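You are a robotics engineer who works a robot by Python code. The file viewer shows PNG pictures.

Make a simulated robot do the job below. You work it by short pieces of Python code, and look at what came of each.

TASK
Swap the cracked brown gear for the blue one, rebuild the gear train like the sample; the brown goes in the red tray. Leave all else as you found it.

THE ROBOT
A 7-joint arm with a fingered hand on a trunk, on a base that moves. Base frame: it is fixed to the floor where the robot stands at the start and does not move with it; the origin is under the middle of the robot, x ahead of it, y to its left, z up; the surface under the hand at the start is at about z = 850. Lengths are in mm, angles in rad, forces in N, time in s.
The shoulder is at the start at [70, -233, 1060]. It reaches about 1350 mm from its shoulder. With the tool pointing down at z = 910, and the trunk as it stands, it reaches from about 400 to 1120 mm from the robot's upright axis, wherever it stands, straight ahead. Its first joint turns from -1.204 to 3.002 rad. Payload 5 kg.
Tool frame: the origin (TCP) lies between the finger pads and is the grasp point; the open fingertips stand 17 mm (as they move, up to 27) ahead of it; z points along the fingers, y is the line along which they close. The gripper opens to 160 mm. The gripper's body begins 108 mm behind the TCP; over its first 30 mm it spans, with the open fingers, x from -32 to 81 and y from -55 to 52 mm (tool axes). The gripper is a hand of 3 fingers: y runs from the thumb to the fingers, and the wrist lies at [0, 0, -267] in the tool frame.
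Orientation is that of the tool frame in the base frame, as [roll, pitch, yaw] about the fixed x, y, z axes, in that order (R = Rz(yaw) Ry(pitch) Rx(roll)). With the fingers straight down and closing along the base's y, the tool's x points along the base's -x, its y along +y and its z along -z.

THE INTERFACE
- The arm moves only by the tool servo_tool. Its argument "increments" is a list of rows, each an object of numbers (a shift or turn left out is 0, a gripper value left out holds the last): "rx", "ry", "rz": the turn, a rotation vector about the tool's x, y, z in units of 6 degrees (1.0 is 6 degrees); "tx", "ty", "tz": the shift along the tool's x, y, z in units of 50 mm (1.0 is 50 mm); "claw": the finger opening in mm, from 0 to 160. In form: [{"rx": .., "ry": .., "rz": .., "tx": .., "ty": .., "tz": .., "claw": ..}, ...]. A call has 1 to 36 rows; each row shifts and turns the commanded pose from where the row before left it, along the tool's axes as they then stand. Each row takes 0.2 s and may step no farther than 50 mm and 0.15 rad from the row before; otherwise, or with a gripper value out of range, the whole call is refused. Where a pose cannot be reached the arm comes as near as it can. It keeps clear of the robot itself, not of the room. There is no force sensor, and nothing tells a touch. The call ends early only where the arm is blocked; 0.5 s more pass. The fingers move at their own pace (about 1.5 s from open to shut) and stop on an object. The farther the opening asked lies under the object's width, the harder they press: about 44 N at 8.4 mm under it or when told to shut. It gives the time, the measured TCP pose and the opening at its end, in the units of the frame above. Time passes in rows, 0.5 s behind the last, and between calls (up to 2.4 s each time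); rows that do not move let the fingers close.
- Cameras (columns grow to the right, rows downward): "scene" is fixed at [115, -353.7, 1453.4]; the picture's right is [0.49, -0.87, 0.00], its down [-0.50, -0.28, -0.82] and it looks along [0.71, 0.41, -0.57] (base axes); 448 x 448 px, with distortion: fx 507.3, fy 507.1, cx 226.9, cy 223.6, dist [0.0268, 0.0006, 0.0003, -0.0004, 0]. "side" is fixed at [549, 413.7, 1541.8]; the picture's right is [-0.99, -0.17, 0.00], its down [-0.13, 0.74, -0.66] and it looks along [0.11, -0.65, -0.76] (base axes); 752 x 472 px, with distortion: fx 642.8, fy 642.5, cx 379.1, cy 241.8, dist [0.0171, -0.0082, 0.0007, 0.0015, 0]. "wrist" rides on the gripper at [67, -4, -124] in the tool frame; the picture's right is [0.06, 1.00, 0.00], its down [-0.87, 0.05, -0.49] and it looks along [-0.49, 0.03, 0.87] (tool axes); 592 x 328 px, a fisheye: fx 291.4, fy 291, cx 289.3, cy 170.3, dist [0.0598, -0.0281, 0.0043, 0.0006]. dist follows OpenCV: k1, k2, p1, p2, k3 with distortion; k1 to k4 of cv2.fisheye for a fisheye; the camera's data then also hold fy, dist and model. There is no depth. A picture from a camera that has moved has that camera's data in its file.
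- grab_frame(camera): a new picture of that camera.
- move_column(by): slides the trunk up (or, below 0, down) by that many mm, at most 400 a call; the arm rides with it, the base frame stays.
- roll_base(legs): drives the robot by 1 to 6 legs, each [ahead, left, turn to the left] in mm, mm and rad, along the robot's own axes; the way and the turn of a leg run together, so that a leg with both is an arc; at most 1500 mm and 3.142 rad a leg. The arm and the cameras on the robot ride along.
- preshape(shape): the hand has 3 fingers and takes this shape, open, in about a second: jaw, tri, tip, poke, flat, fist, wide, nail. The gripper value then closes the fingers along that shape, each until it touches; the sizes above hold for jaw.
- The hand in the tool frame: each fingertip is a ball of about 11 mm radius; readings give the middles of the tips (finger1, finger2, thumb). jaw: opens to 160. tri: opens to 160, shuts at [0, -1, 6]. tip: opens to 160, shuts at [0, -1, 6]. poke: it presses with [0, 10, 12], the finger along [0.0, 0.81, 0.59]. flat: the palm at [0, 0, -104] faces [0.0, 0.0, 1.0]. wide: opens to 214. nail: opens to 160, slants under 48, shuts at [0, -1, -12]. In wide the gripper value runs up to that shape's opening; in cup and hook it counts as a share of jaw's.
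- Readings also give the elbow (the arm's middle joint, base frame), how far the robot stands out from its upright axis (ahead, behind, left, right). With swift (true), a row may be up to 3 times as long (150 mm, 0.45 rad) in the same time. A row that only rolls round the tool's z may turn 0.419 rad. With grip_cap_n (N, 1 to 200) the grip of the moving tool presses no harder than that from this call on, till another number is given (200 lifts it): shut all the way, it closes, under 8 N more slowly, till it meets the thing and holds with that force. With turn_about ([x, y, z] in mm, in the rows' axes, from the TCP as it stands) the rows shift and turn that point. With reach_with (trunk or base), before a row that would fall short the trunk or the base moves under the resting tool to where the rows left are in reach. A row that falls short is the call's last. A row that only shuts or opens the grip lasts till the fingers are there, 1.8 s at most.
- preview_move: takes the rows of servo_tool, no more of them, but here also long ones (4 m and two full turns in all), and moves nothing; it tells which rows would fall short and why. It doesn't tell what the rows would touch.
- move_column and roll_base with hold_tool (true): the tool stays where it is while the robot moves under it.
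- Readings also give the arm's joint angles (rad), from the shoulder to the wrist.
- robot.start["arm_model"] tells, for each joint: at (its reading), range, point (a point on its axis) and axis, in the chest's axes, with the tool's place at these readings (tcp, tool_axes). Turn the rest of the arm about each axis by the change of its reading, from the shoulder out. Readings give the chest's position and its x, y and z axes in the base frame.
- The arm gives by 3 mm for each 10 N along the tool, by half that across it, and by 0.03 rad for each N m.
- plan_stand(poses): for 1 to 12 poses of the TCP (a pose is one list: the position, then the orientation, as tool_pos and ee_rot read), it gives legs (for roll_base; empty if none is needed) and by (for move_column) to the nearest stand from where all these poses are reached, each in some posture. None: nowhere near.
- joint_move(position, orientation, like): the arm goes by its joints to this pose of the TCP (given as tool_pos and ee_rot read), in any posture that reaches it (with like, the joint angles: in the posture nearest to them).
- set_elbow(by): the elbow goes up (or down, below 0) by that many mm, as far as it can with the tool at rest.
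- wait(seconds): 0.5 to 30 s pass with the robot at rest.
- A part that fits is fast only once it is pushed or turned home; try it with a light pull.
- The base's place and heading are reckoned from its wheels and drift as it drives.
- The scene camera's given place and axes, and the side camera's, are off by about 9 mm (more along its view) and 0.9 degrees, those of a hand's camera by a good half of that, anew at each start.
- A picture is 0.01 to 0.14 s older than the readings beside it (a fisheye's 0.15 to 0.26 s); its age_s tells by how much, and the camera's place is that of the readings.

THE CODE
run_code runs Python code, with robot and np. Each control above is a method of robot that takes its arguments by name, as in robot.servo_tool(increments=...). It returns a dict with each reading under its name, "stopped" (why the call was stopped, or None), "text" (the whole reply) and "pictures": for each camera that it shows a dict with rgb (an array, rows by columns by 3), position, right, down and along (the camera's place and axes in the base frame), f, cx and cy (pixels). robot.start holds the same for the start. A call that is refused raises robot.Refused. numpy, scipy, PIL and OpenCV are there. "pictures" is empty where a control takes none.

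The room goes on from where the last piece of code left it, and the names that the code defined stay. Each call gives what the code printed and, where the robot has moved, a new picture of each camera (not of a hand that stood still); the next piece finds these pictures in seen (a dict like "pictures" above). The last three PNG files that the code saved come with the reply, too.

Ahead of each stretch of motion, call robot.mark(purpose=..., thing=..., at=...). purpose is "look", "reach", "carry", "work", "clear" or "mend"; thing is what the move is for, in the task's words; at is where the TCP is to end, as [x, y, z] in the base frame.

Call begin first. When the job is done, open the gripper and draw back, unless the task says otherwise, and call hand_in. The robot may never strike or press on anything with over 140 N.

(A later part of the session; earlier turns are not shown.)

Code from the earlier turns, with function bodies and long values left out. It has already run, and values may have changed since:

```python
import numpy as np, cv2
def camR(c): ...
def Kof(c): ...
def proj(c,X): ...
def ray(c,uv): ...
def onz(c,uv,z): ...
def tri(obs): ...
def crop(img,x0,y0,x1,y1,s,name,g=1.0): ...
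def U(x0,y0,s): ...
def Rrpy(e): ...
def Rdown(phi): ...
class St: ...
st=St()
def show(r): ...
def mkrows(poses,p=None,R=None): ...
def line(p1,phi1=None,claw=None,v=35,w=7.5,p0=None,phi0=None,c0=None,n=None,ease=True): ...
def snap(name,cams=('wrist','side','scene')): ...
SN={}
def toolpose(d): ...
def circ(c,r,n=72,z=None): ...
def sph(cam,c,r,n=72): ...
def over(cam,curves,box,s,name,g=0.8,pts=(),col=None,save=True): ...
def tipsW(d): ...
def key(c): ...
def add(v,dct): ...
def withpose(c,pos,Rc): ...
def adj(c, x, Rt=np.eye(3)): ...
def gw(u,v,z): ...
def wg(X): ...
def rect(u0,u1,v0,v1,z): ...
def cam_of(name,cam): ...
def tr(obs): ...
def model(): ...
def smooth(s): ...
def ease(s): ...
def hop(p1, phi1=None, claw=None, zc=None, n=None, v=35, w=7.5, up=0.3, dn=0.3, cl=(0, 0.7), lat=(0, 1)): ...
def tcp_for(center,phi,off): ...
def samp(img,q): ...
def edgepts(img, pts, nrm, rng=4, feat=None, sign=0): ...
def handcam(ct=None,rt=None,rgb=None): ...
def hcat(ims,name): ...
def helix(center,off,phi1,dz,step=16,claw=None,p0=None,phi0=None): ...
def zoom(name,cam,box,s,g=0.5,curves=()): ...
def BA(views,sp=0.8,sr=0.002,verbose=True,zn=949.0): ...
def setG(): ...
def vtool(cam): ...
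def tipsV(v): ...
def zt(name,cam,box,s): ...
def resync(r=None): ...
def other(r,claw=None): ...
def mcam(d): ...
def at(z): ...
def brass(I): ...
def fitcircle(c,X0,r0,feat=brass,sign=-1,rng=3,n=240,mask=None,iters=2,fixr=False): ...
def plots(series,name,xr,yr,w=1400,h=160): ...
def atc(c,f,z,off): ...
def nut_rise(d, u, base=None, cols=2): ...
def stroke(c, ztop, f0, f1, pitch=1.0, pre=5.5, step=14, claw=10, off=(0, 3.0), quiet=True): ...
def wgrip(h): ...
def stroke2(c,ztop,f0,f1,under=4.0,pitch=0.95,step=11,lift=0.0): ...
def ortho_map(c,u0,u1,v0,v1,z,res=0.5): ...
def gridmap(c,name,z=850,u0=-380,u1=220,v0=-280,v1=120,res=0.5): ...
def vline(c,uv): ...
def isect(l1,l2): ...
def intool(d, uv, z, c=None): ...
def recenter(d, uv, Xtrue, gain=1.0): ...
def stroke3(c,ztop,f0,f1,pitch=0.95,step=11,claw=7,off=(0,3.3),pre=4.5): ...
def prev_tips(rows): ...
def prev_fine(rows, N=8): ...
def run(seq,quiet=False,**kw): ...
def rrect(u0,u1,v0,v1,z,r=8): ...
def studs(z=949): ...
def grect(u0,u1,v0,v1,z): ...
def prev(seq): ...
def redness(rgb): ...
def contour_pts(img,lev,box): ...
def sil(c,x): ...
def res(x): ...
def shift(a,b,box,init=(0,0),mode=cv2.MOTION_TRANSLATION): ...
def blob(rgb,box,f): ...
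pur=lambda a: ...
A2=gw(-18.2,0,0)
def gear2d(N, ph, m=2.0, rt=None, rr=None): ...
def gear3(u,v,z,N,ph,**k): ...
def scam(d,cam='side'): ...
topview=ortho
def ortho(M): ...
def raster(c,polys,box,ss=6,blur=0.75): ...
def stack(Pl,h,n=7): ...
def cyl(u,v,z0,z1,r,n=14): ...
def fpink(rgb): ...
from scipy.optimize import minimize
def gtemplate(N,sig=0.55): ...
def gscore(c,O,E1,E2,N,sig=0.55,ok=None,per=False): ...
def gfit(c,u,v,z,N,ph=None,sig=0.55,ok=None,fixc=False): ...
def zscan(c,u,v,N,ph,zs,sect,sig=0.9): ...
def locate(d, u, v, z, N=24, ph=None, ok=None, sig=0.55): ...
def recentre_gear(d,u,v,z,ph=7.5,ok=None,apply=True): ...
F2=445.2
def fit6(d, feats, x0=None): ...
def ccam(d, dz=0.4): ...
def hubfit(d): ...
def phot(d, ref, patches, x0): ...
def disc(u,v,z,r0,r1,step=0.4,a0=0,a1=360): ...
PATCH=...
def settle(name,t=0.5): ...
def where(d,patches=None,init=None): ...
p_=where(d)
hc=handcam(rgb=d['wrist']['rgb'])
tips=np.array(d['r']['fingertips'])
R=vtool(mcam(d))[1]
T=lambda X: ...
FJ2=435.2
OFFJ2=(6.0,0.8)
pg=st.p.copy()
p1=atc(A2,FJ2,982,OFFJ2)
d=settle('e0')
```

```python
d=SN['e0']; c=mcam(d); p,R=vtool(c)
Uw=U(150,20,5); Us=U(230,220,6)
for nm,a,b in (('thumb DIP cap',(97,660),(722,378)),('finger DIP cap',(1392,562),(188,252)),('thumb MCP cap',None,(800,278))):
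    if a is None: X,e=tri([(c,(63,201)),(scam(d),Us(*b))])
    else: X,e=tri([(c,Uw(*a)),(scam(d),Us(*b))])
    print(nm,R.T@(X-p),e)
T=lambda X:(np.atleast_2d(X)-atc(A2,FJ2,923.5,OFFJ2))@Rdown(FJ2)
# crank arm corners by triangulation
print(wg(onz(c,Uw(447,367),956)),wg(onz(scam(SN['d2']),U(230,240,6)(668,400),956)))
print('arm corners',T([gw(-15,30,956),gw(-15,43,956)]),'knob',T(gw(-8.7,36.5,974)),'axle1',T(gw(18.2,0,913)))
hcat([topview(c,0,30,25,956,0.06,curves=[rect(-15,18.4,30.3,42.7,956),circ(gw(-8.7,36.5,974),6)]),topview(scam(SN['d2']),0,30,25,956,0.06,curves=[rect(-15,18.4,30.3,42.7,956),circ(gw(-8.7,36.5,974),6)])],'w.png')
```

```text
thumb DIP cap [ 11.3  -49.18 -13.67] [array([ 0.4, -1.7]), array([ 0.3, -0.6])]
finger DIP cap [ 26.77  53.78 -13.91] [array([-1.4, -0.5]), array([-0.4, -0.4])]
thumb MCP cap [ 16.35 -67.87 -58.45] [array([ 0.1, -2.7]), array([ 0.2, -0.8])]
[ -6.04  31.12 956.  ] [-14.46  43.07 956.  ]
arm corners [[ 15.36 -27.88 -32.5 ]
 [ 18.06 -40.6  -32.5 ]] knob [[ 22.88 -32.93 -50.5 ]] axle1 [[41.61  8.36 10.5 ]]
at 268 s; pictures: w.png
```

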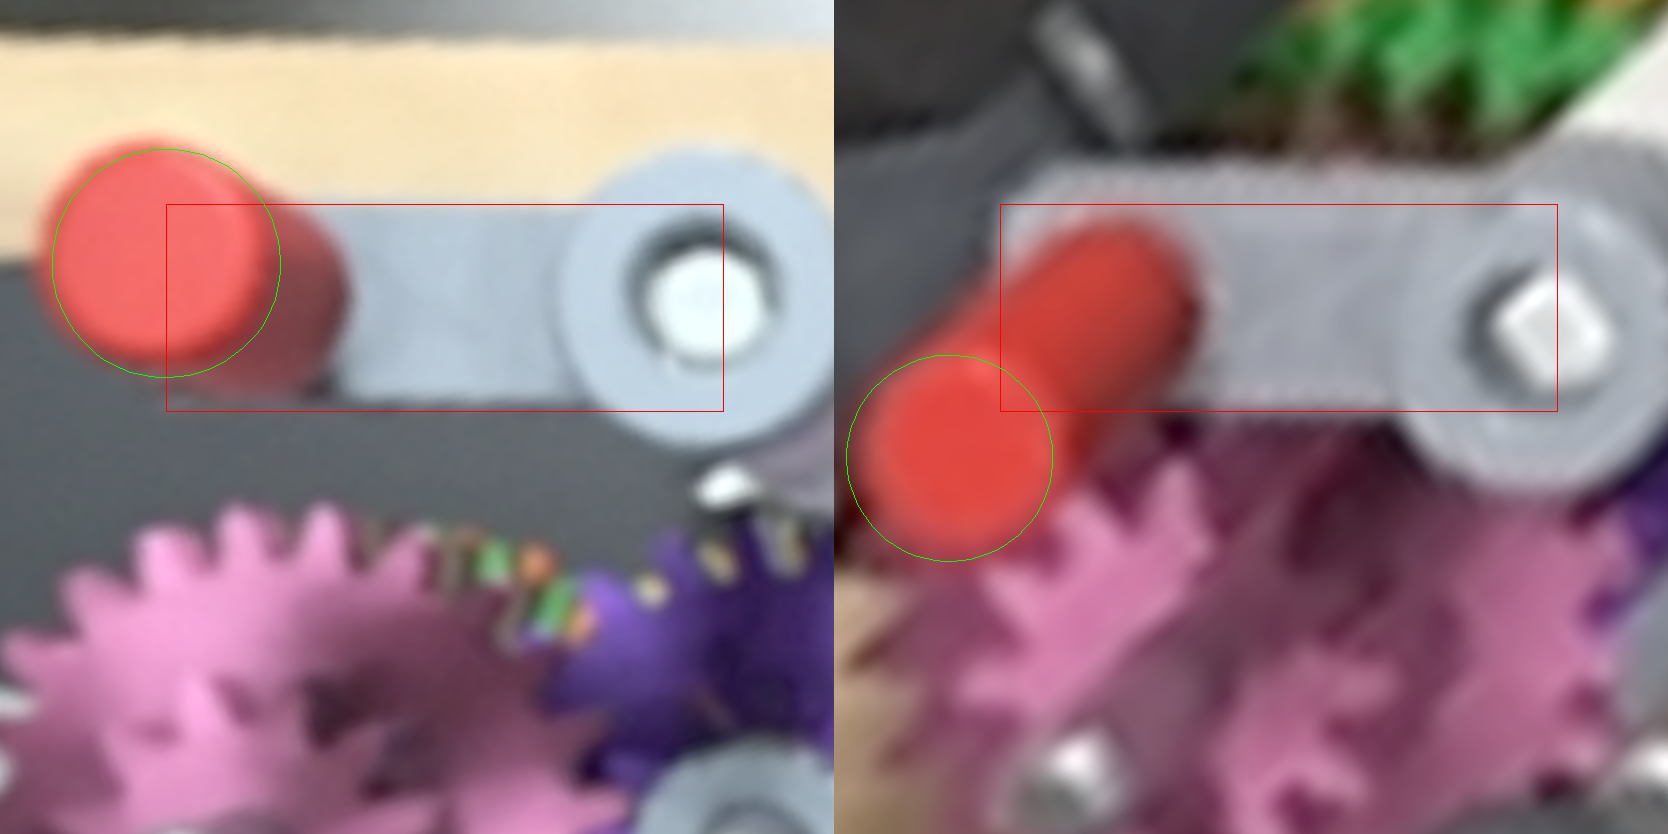

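```python
p2=atc(A2,FJ2,922.3,OFFJ2)+[-0.3,-0.4,0]
r=run(line(p2,FJ2,58,n=7))
d=settle('e1'); p_=where(d); R=vtool(mcam(d))[1]; print('gear in tool',(gw(-18.2,0,917)-p_)@R)
crop(d['side']['rgb'],230,240,400,400,6,'s.png',0.7)
crop(d['wrist']['rgb'],150,20,450,250,5,'w.png',0.7)
```

```text
t 269.4 stop None pos [697.7, -5.4, 923.3] d [-0.34 -0.3   1.  ] rot err(deg) [-0.04 -0.14  0.02] w 57.3
   tips [[15.1, 39.1, 7.4], [-14.5, 39.9, 6.3], [0.6, -40.8, 5.0]] q [2.513, 0.162, -2.405, 1.915, -0.696, 0.679, -2.794]
t 269.9 stop None pos [697.5, -5.2, 923.8] d [-0.54 -0.1   1.5 ] rot err(deg) [-0.04 -0.14  0.13] w 57.3
   tips [[15.1, 39.1, 7.4], [-14.5, 39.9, 6.3], [0.6, -40.8, 5.0]] q [2.513, 0.164, -2.405, 1.915, -0.696, 0.679, -2.794]
hand at [697.09  -3.69 923.73] off cmd by [-0.95  1.41  1.43]
gear in tool [5.37 2.25 6.74]
at 270 s; pictures: scene, wrist, side, s.png, w.png
```

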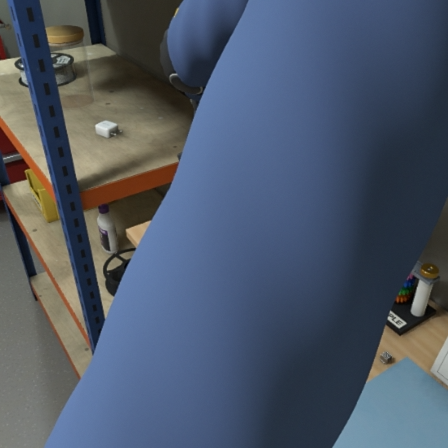

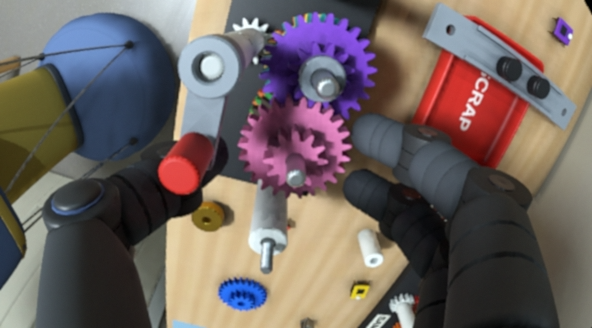

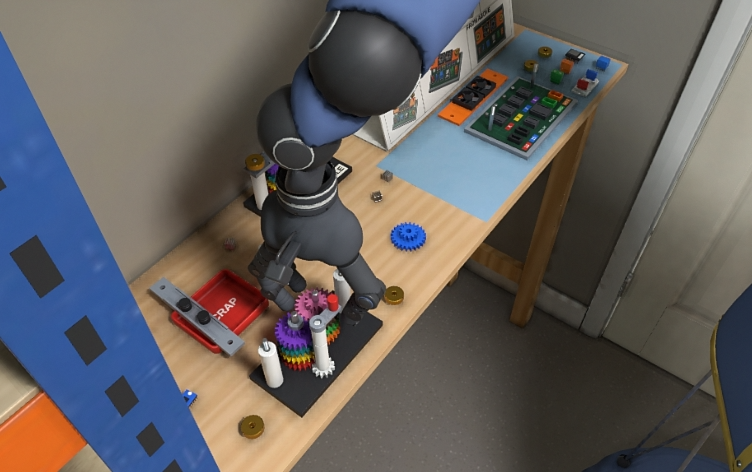

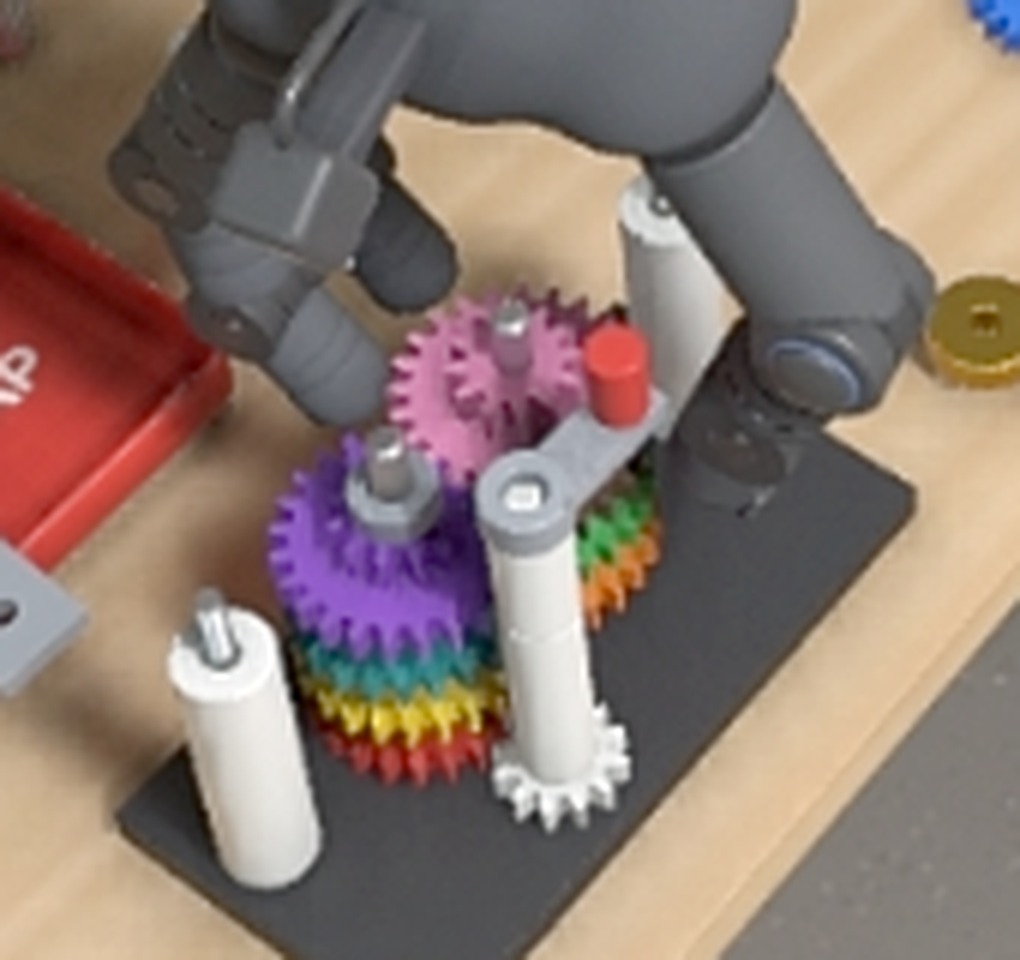

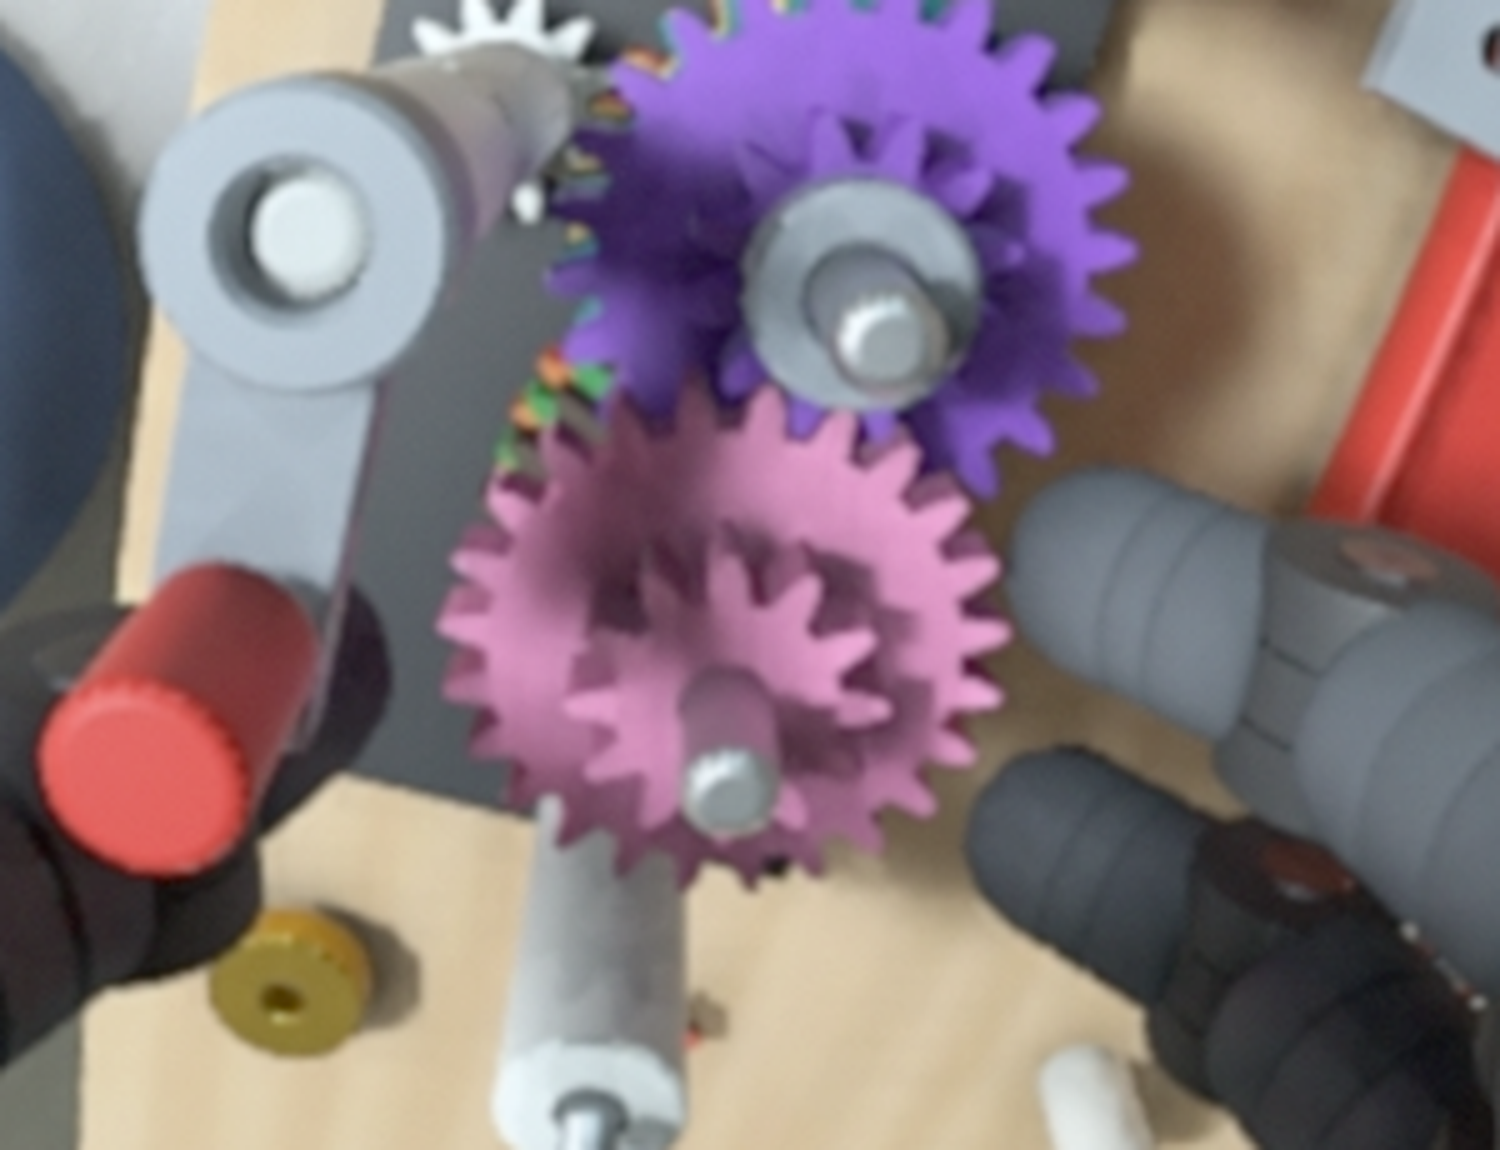

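```python
pg=st.p+Rdown(FJ2)@[-0.4,1.2,0]
r=run([(pg,FJ2,56),(pg,FJ2,42)],grip_cap_n=12)
d=settle('e2',0.8); p_=where(d); R=vtool(mcam(d))[1]; print('gear in tool',(gw(-18.2,0,917)-p_)@R)
crop(d['side']['rgb'],230,240,400,400,6,'s.png',0.7)
crop(d['wrist']['rgb'],150,20,450,250,5,'w.png',0.7)
```

```text
t 271.2 stop None pos [698.4, -5.4, 921.5] d [-0.74  0.4  -0.8 ] rot err(deg) [-0.04 -0.14  0.13] w 45.1
   tips [[15.3, 33.5, 5.6], [-15.2, 27.9, 4.8], [0.1, -33.6, 3.8]] q [2.512, 0.162, -2.407, 1.911, -0.696, 0.681, -2.798]
t 272.0 stop None pos [698.5, -5.4, 921.6] d [-0.64  0.4  -0.7 ] rot err(deg) [-0.04 -0.14  0.13] w 44.8
   tips [[15.3, 33.5, 5.6], [-15.2, 27.9, 4.8], [0.1, -33.6, 3.8]] q [2.512, 0.162, -2.407, 1.911, -0.696, 0.681, -2.798]
hand at [698.77  -4.05 923.18] off cmd by [-0.37  1.75  0.88]
gear in tool [5.28 0.54 6.19]
at 272 s; pictures: scene, wrist, side, s.png, w.png
```

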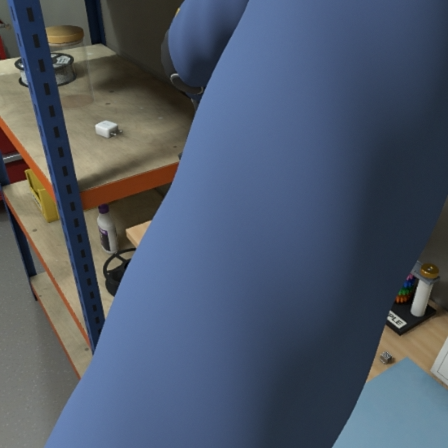

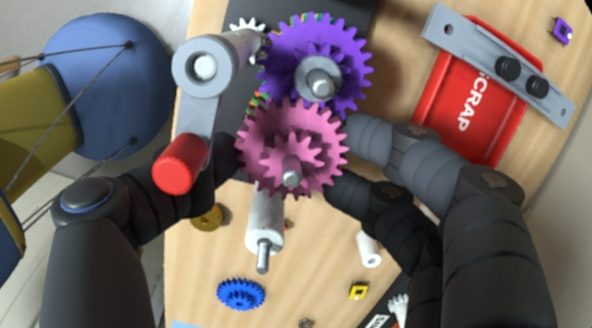

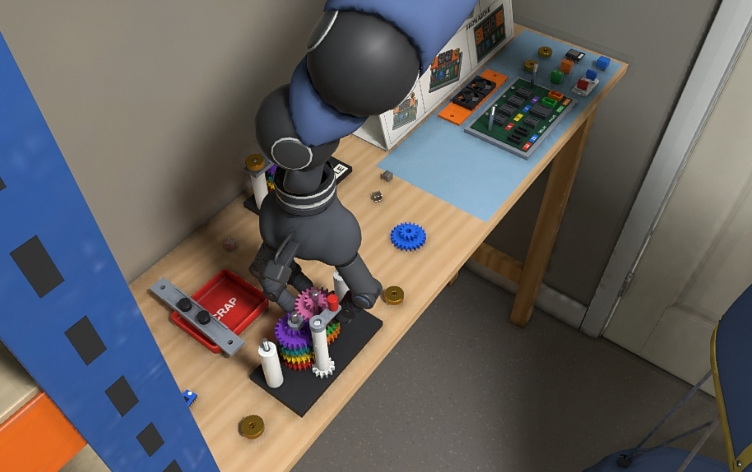

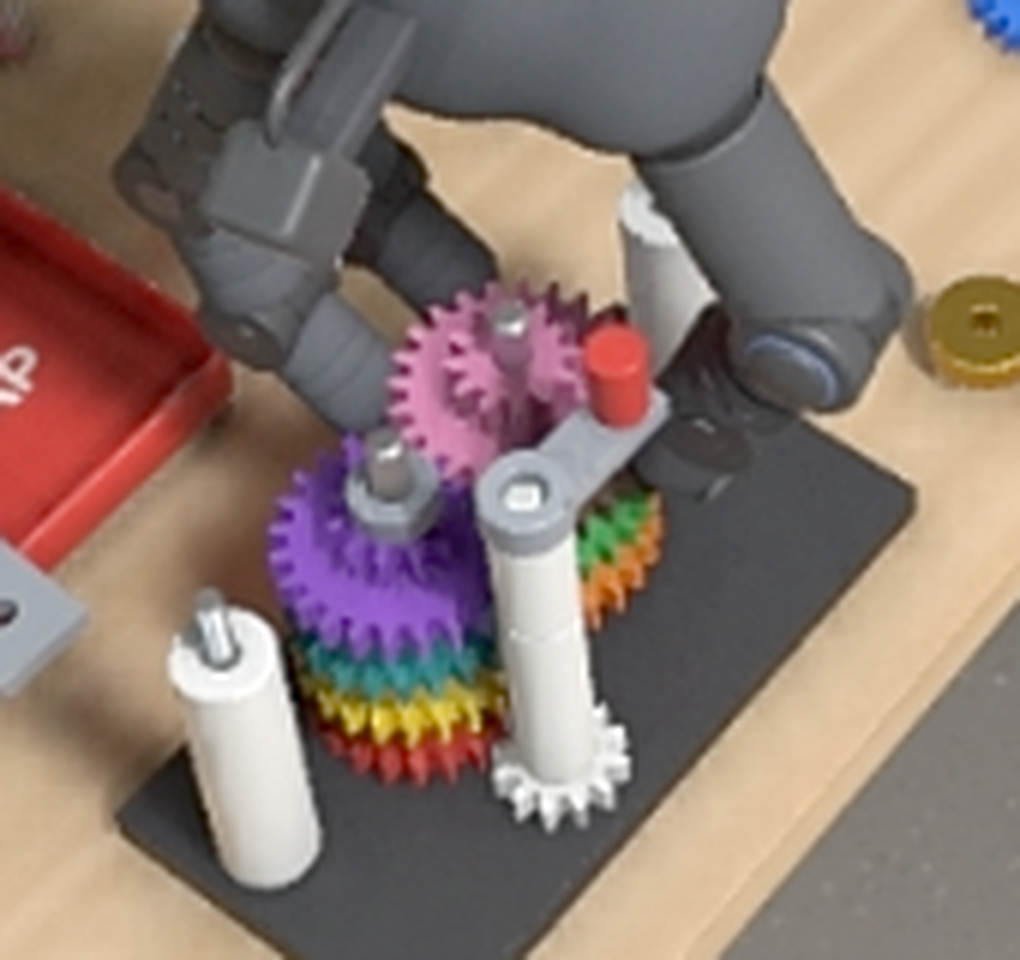

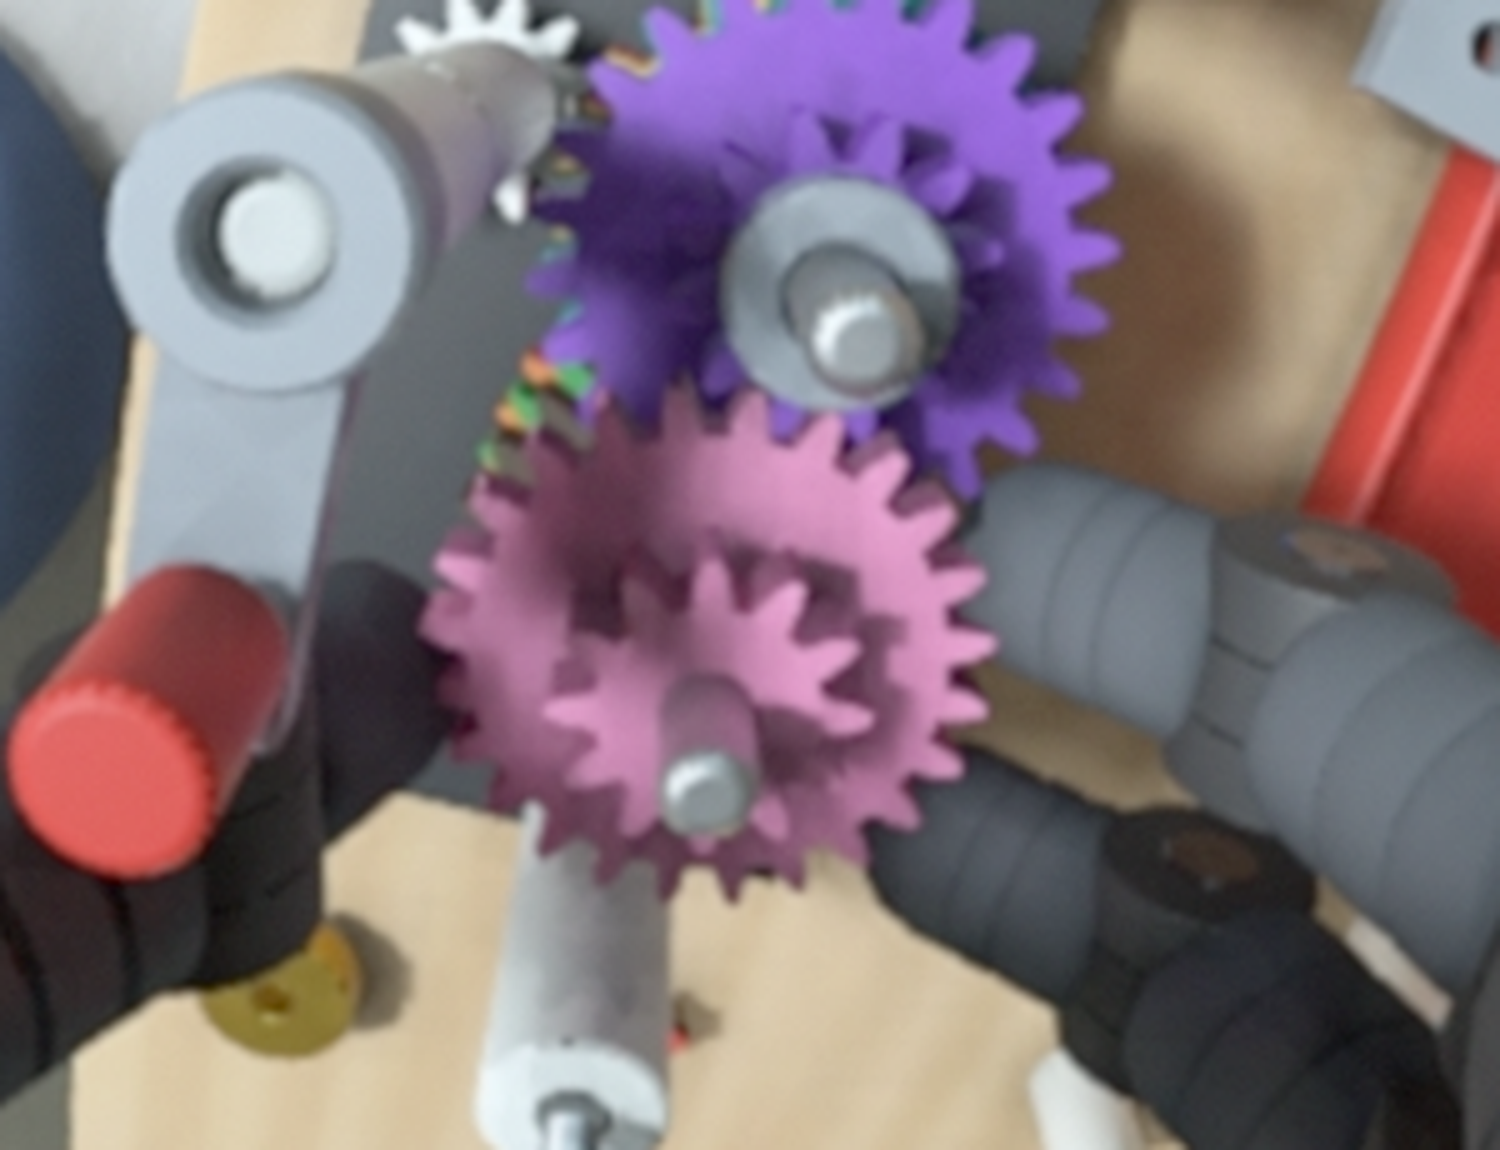

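```python
NB=gw(-122,42,0)
robot.mark(purpose='carry',thing='pink gear (set aside on the loose nut)',at=[float(NB[0]),float(NB[1]),873.])
pg=st.p.copy()
def liftrows(pg,f,c,H,ff=(1.2,0.,0.)):
    zs=[2,5]+list(np.linspace(5,H,int(np.ceil((H-5)/5.5))+1)[1:])
    return [(pg+np.array(ff)*min(1,0.3+z/6)+[0,0,z],f,c) for z in zs]
r=run(liftrows(pg,FJ2,42,47,(1.0,0.3,0)))
d=settle('e3'); p_=where(d,[PATCH[0],PATCH[1],PATCH[3]])
def inhand(d,zt=2.7,x0=(5.3,0.5),ph=None,N=24,sig=0.45):
    # wheel top of the held gear in the tool frame: x, y, z, phase (deg, about tool z, from tool x), tilts
    hc=handcam(rgb=d['wrist']['rgb'])
    def sc_(x):
        a=np.radians(x[3]); return gscore(hc,np.array(x[:3]),np.array([np.cos(a),np.sin(a),0]),np.array([-np.sin(a),np.cos(a),0]),N,sig)
    if ph is None:
        _,a_,b_,ph=max((sc_([x0[0]+du,x0[1]+dv,zt,p_]),x0[0]+du,x0[1]+dv,p_) for p_ in np.arange(0,360/N,360/N/8) for du in (-3,-1.5,0,1.5,3) for dv in (-1.5,0,1.5)); x0=(a_,b_)
    x0=np.array([x0[0],x0[1],zt,ph],float)
    o_=minimize(lambda x:-sc_(x),x0,method='Nelder-Mead',options=dict(initial_simplex=np.vstack([x0,x0+np.diag([.5,.5,1,1.5])]),xatol=0.01,fatol=1e-5))
    return np.round(o_.x,2),round(-o_.fun,3)
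print(inhand(SN['e2']),inhand(d))
crop(d['side']['rgb'],230,220,400,380,6,'s.png',0.7)
crop(d['wrist']['rgb'],150,20,450,250,5,'w.png',0.7)
```

```text
t 274.4 stop None pos [699.0, -6.2, 970.0] d [-1.14 -0.7   0.7 ] rot err(deg) [-0.04 -0.14  0.13] w 44.4
   tips [[15.3, 33.5, 5.6], [-15.2, 27.9, 4.8], [0.1, -33.6, 3.8]] q [2.566, 0.169, -2.395, 1.881, -0.723, 0.759, -2.824]
t 274.9 stop None pos [699.1, -6.1, 969.9] d [-1.04 -0.6   0.6 ] rot err(deg) [-0.04 -0.14  0.13] w 44.4
   tips [[15.3, 33.5, 5.6], [-15.2, 27.9, 4.8], [0.1, -33.6, 3.8]] q [2.566, 0.168, -2.395, 1.881, -0.723, 0.759, -2.824]
hand at [699.56  -4.36 971.28] off cmd by [-0.58  1.14  1.98]
(array([5.1 , 0.96, 1.86, 5.31]), np.float64(0.649)) (array([5.49, 0.85, 1.14, 5.48]), np.float64(0.788))
at 275 s; pictures: scene, wrist, side, s.png, w.png
```

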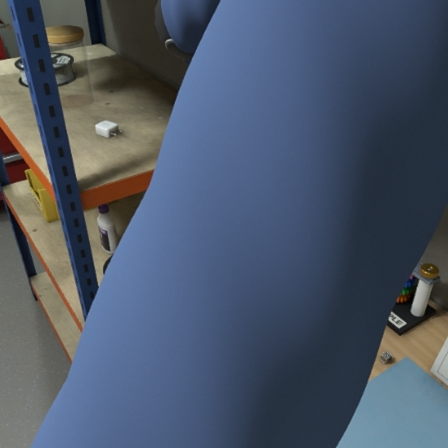

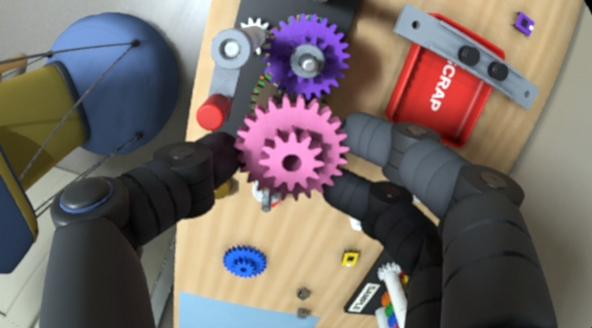

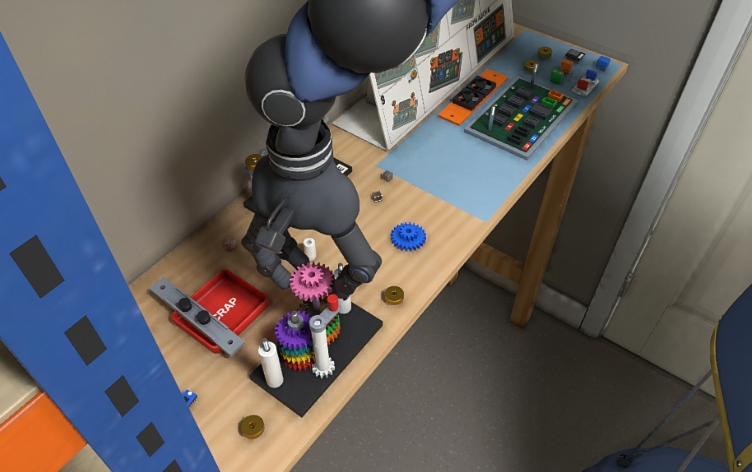

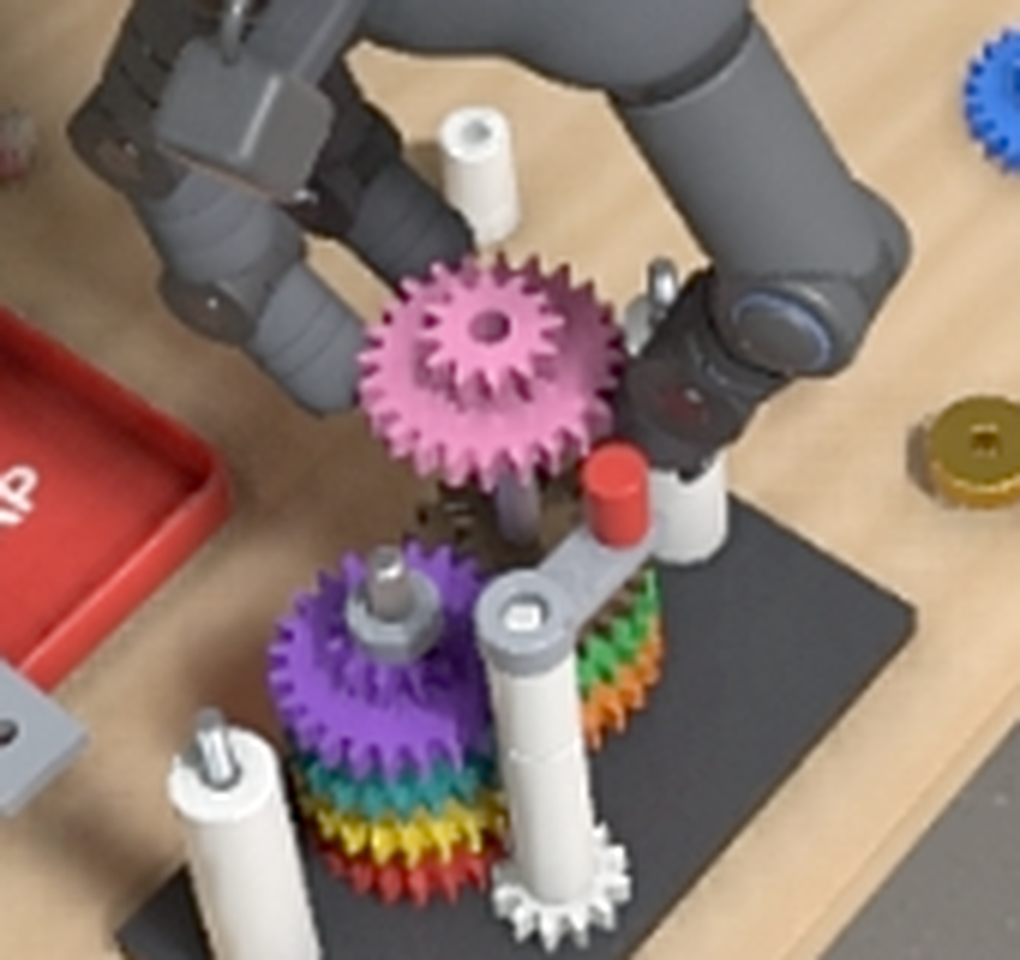

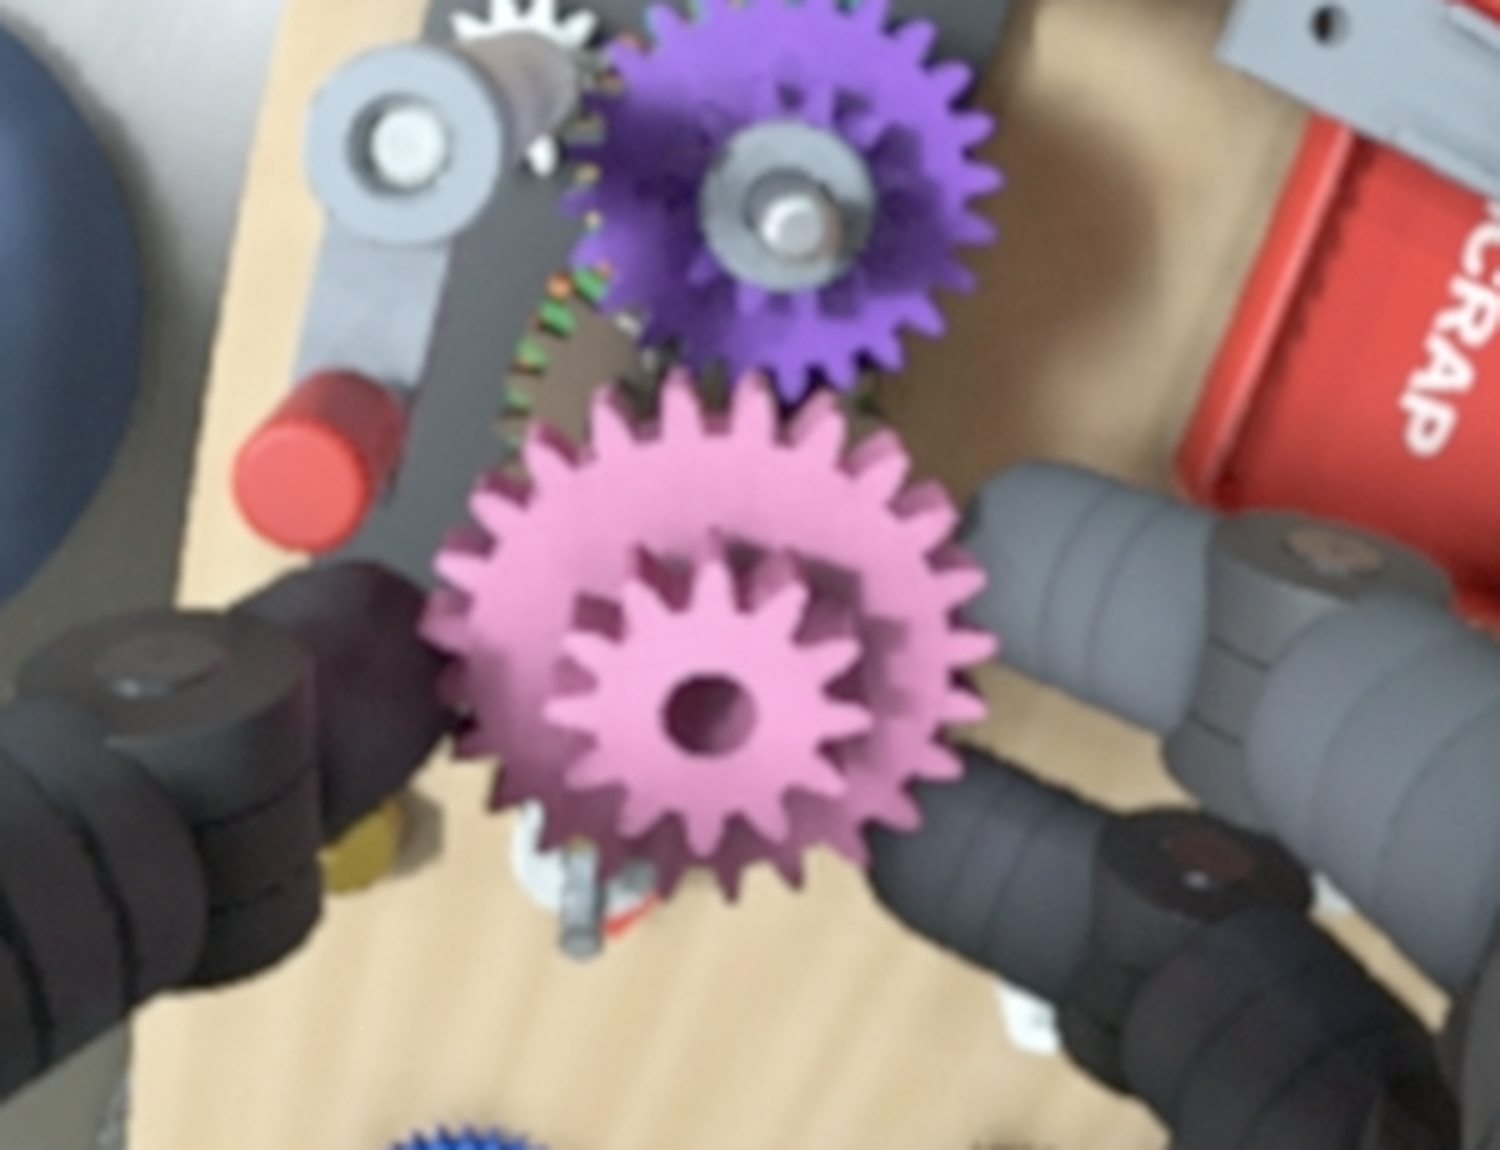

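```python
def tcam(d,p_):
    # wrist camera placed by a measured hand position
    c=mcam(d); c['position']=c['position']+(p_-vtool(c)[0]); return c
c=tcam(SN['e1'],np.array([697.09,-3.69,923.73])); sc=scam(SN['e1'])
Uw=U(150,20,5)
X,e=tri([(c,Uw(281,997)),(sc,U(230,240,6)(985,320))]); print('nut B hole',wg(X),e)
a=topview(c,-122,20,50,863,0.12,curves=[circ(gw(-122,42,863),12.7)]); b=topview(sc,-122,20,50,863,0.12,curves=[circ(gw(-122,42,863),12.7)])
hcat([a,b],'w.png')
c5=mcam(SN['c8'])
a=topview(c5,124,20,30,863,0.08,curves=[circ(gw(124,20,863),12.7)]); b=topview(sc,124,20,30,863,0.08,curves=[circ(gw(124,20,863),12.7)])
hcat([a,b],'s.png')
```

```text
nut B hole [-120.62   41.45  862.32] [array([-0. , -0.1]), array([ 0., -0.])]
at 275 s; pictures: w.png, s.png
```

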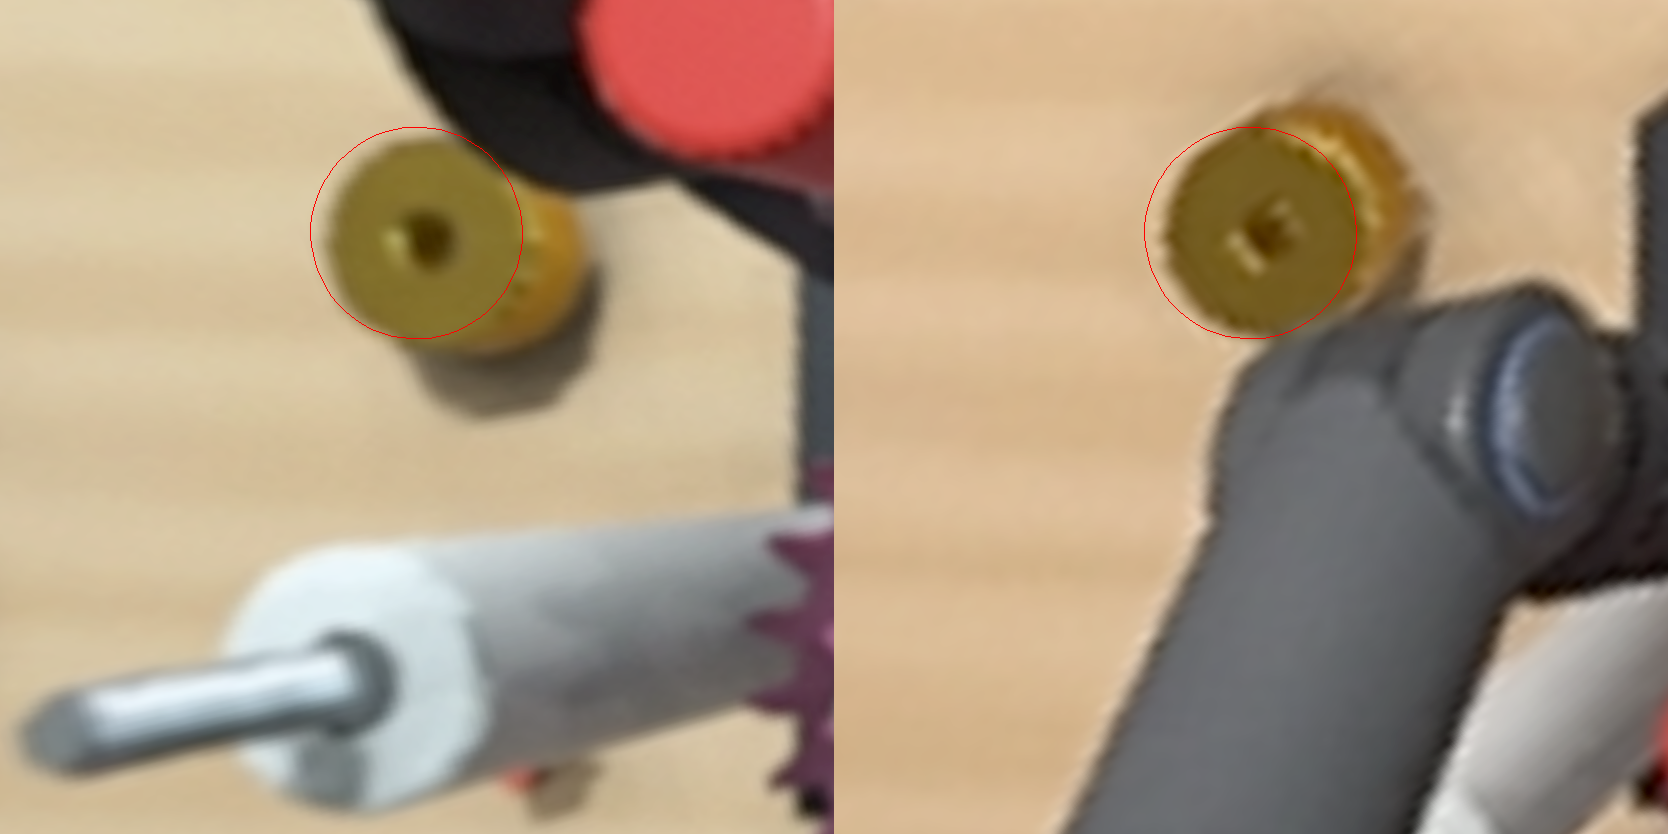

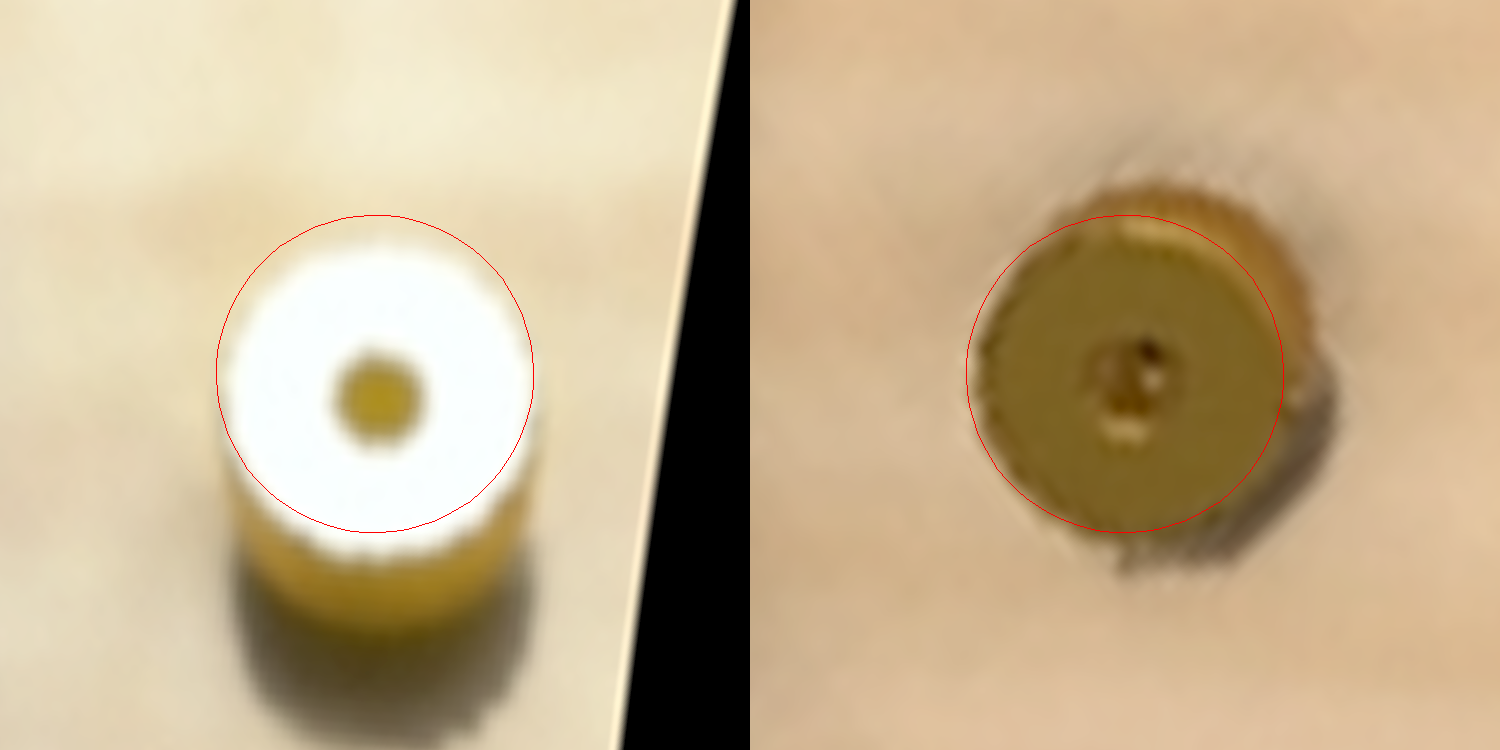

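```python
NB=gw(-120.6,41.5,0); NA=gw(124.5,18.8,0); FNB=381.2; BIAS=np.array([-0.5,1.1,1.3])
OFFP=(5.3,0.85)
tgt=atc(NB,FNB,872.1,OFFP)-BIAS
robot.mark(purpose='carry',thing='pink gear (set aside on the loose nut)',at=list(map(float,tgt)))
seq=hop(tgt+[0,0,9],FNB,zc=982,n=17,up=0.18,dn=0.45,lat=(0.03,0.68))
r=run(seq)
d=settle('e4'); print(inhand(d))
sc=scam(d); print(gfit(sc,-120.6,41.5,862.6+9+7,24,sig=0.9))
over(sc,[gear3(-120.6,41.5,878.6,24,0)[::1]*0+0+circ(gw(-120.6,41.5,878.6),26,240),circ(gw(-120.6,41.5,862.5),12.7)],(330,240,450,340),9,'s.png',0.7)
crop(d['wrist']['rgb'],150,20,450,250,5,'w.png',0.7)
```

```text
t 278.6 stop None pos [611.8, -74.5, 878.9] d [-0.94 -0.5  -0.9 ] rot err(deg) [-0.08 -0.03  0.36] w 44.4
   tips [[15.3, 33.5, 5.6], [-15.2, 27.9, 4.8], [0.1, -33.6, 3.8]] q [2.41, 0.403, -2.229, 2.157, -0.937, 0.487, -1.862]
t 279.1 stop None pos [611.9, -74.6, 879.3] d [-0.84 -0.6  -0.5 ] rot err(deg) [-0.08 -0.03  0.36] w 44.4
   tips [[15.3, 33.5, 5.6], [-15.2, 27.9, 4.8], [0.1, -33.6, 3.8]] q [2.41, 0.405, -2.229, 2.157, -0.937, 0.487, -1.862]
(array([5.75, 0.91, 0.72, 5.67]), np.float64(0.7))
(array([-118.84,   40.29,   13.1 ]), np.float64(0.411))
at 279 s; pictures: scene, wrist, side, s.png, w.png
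```

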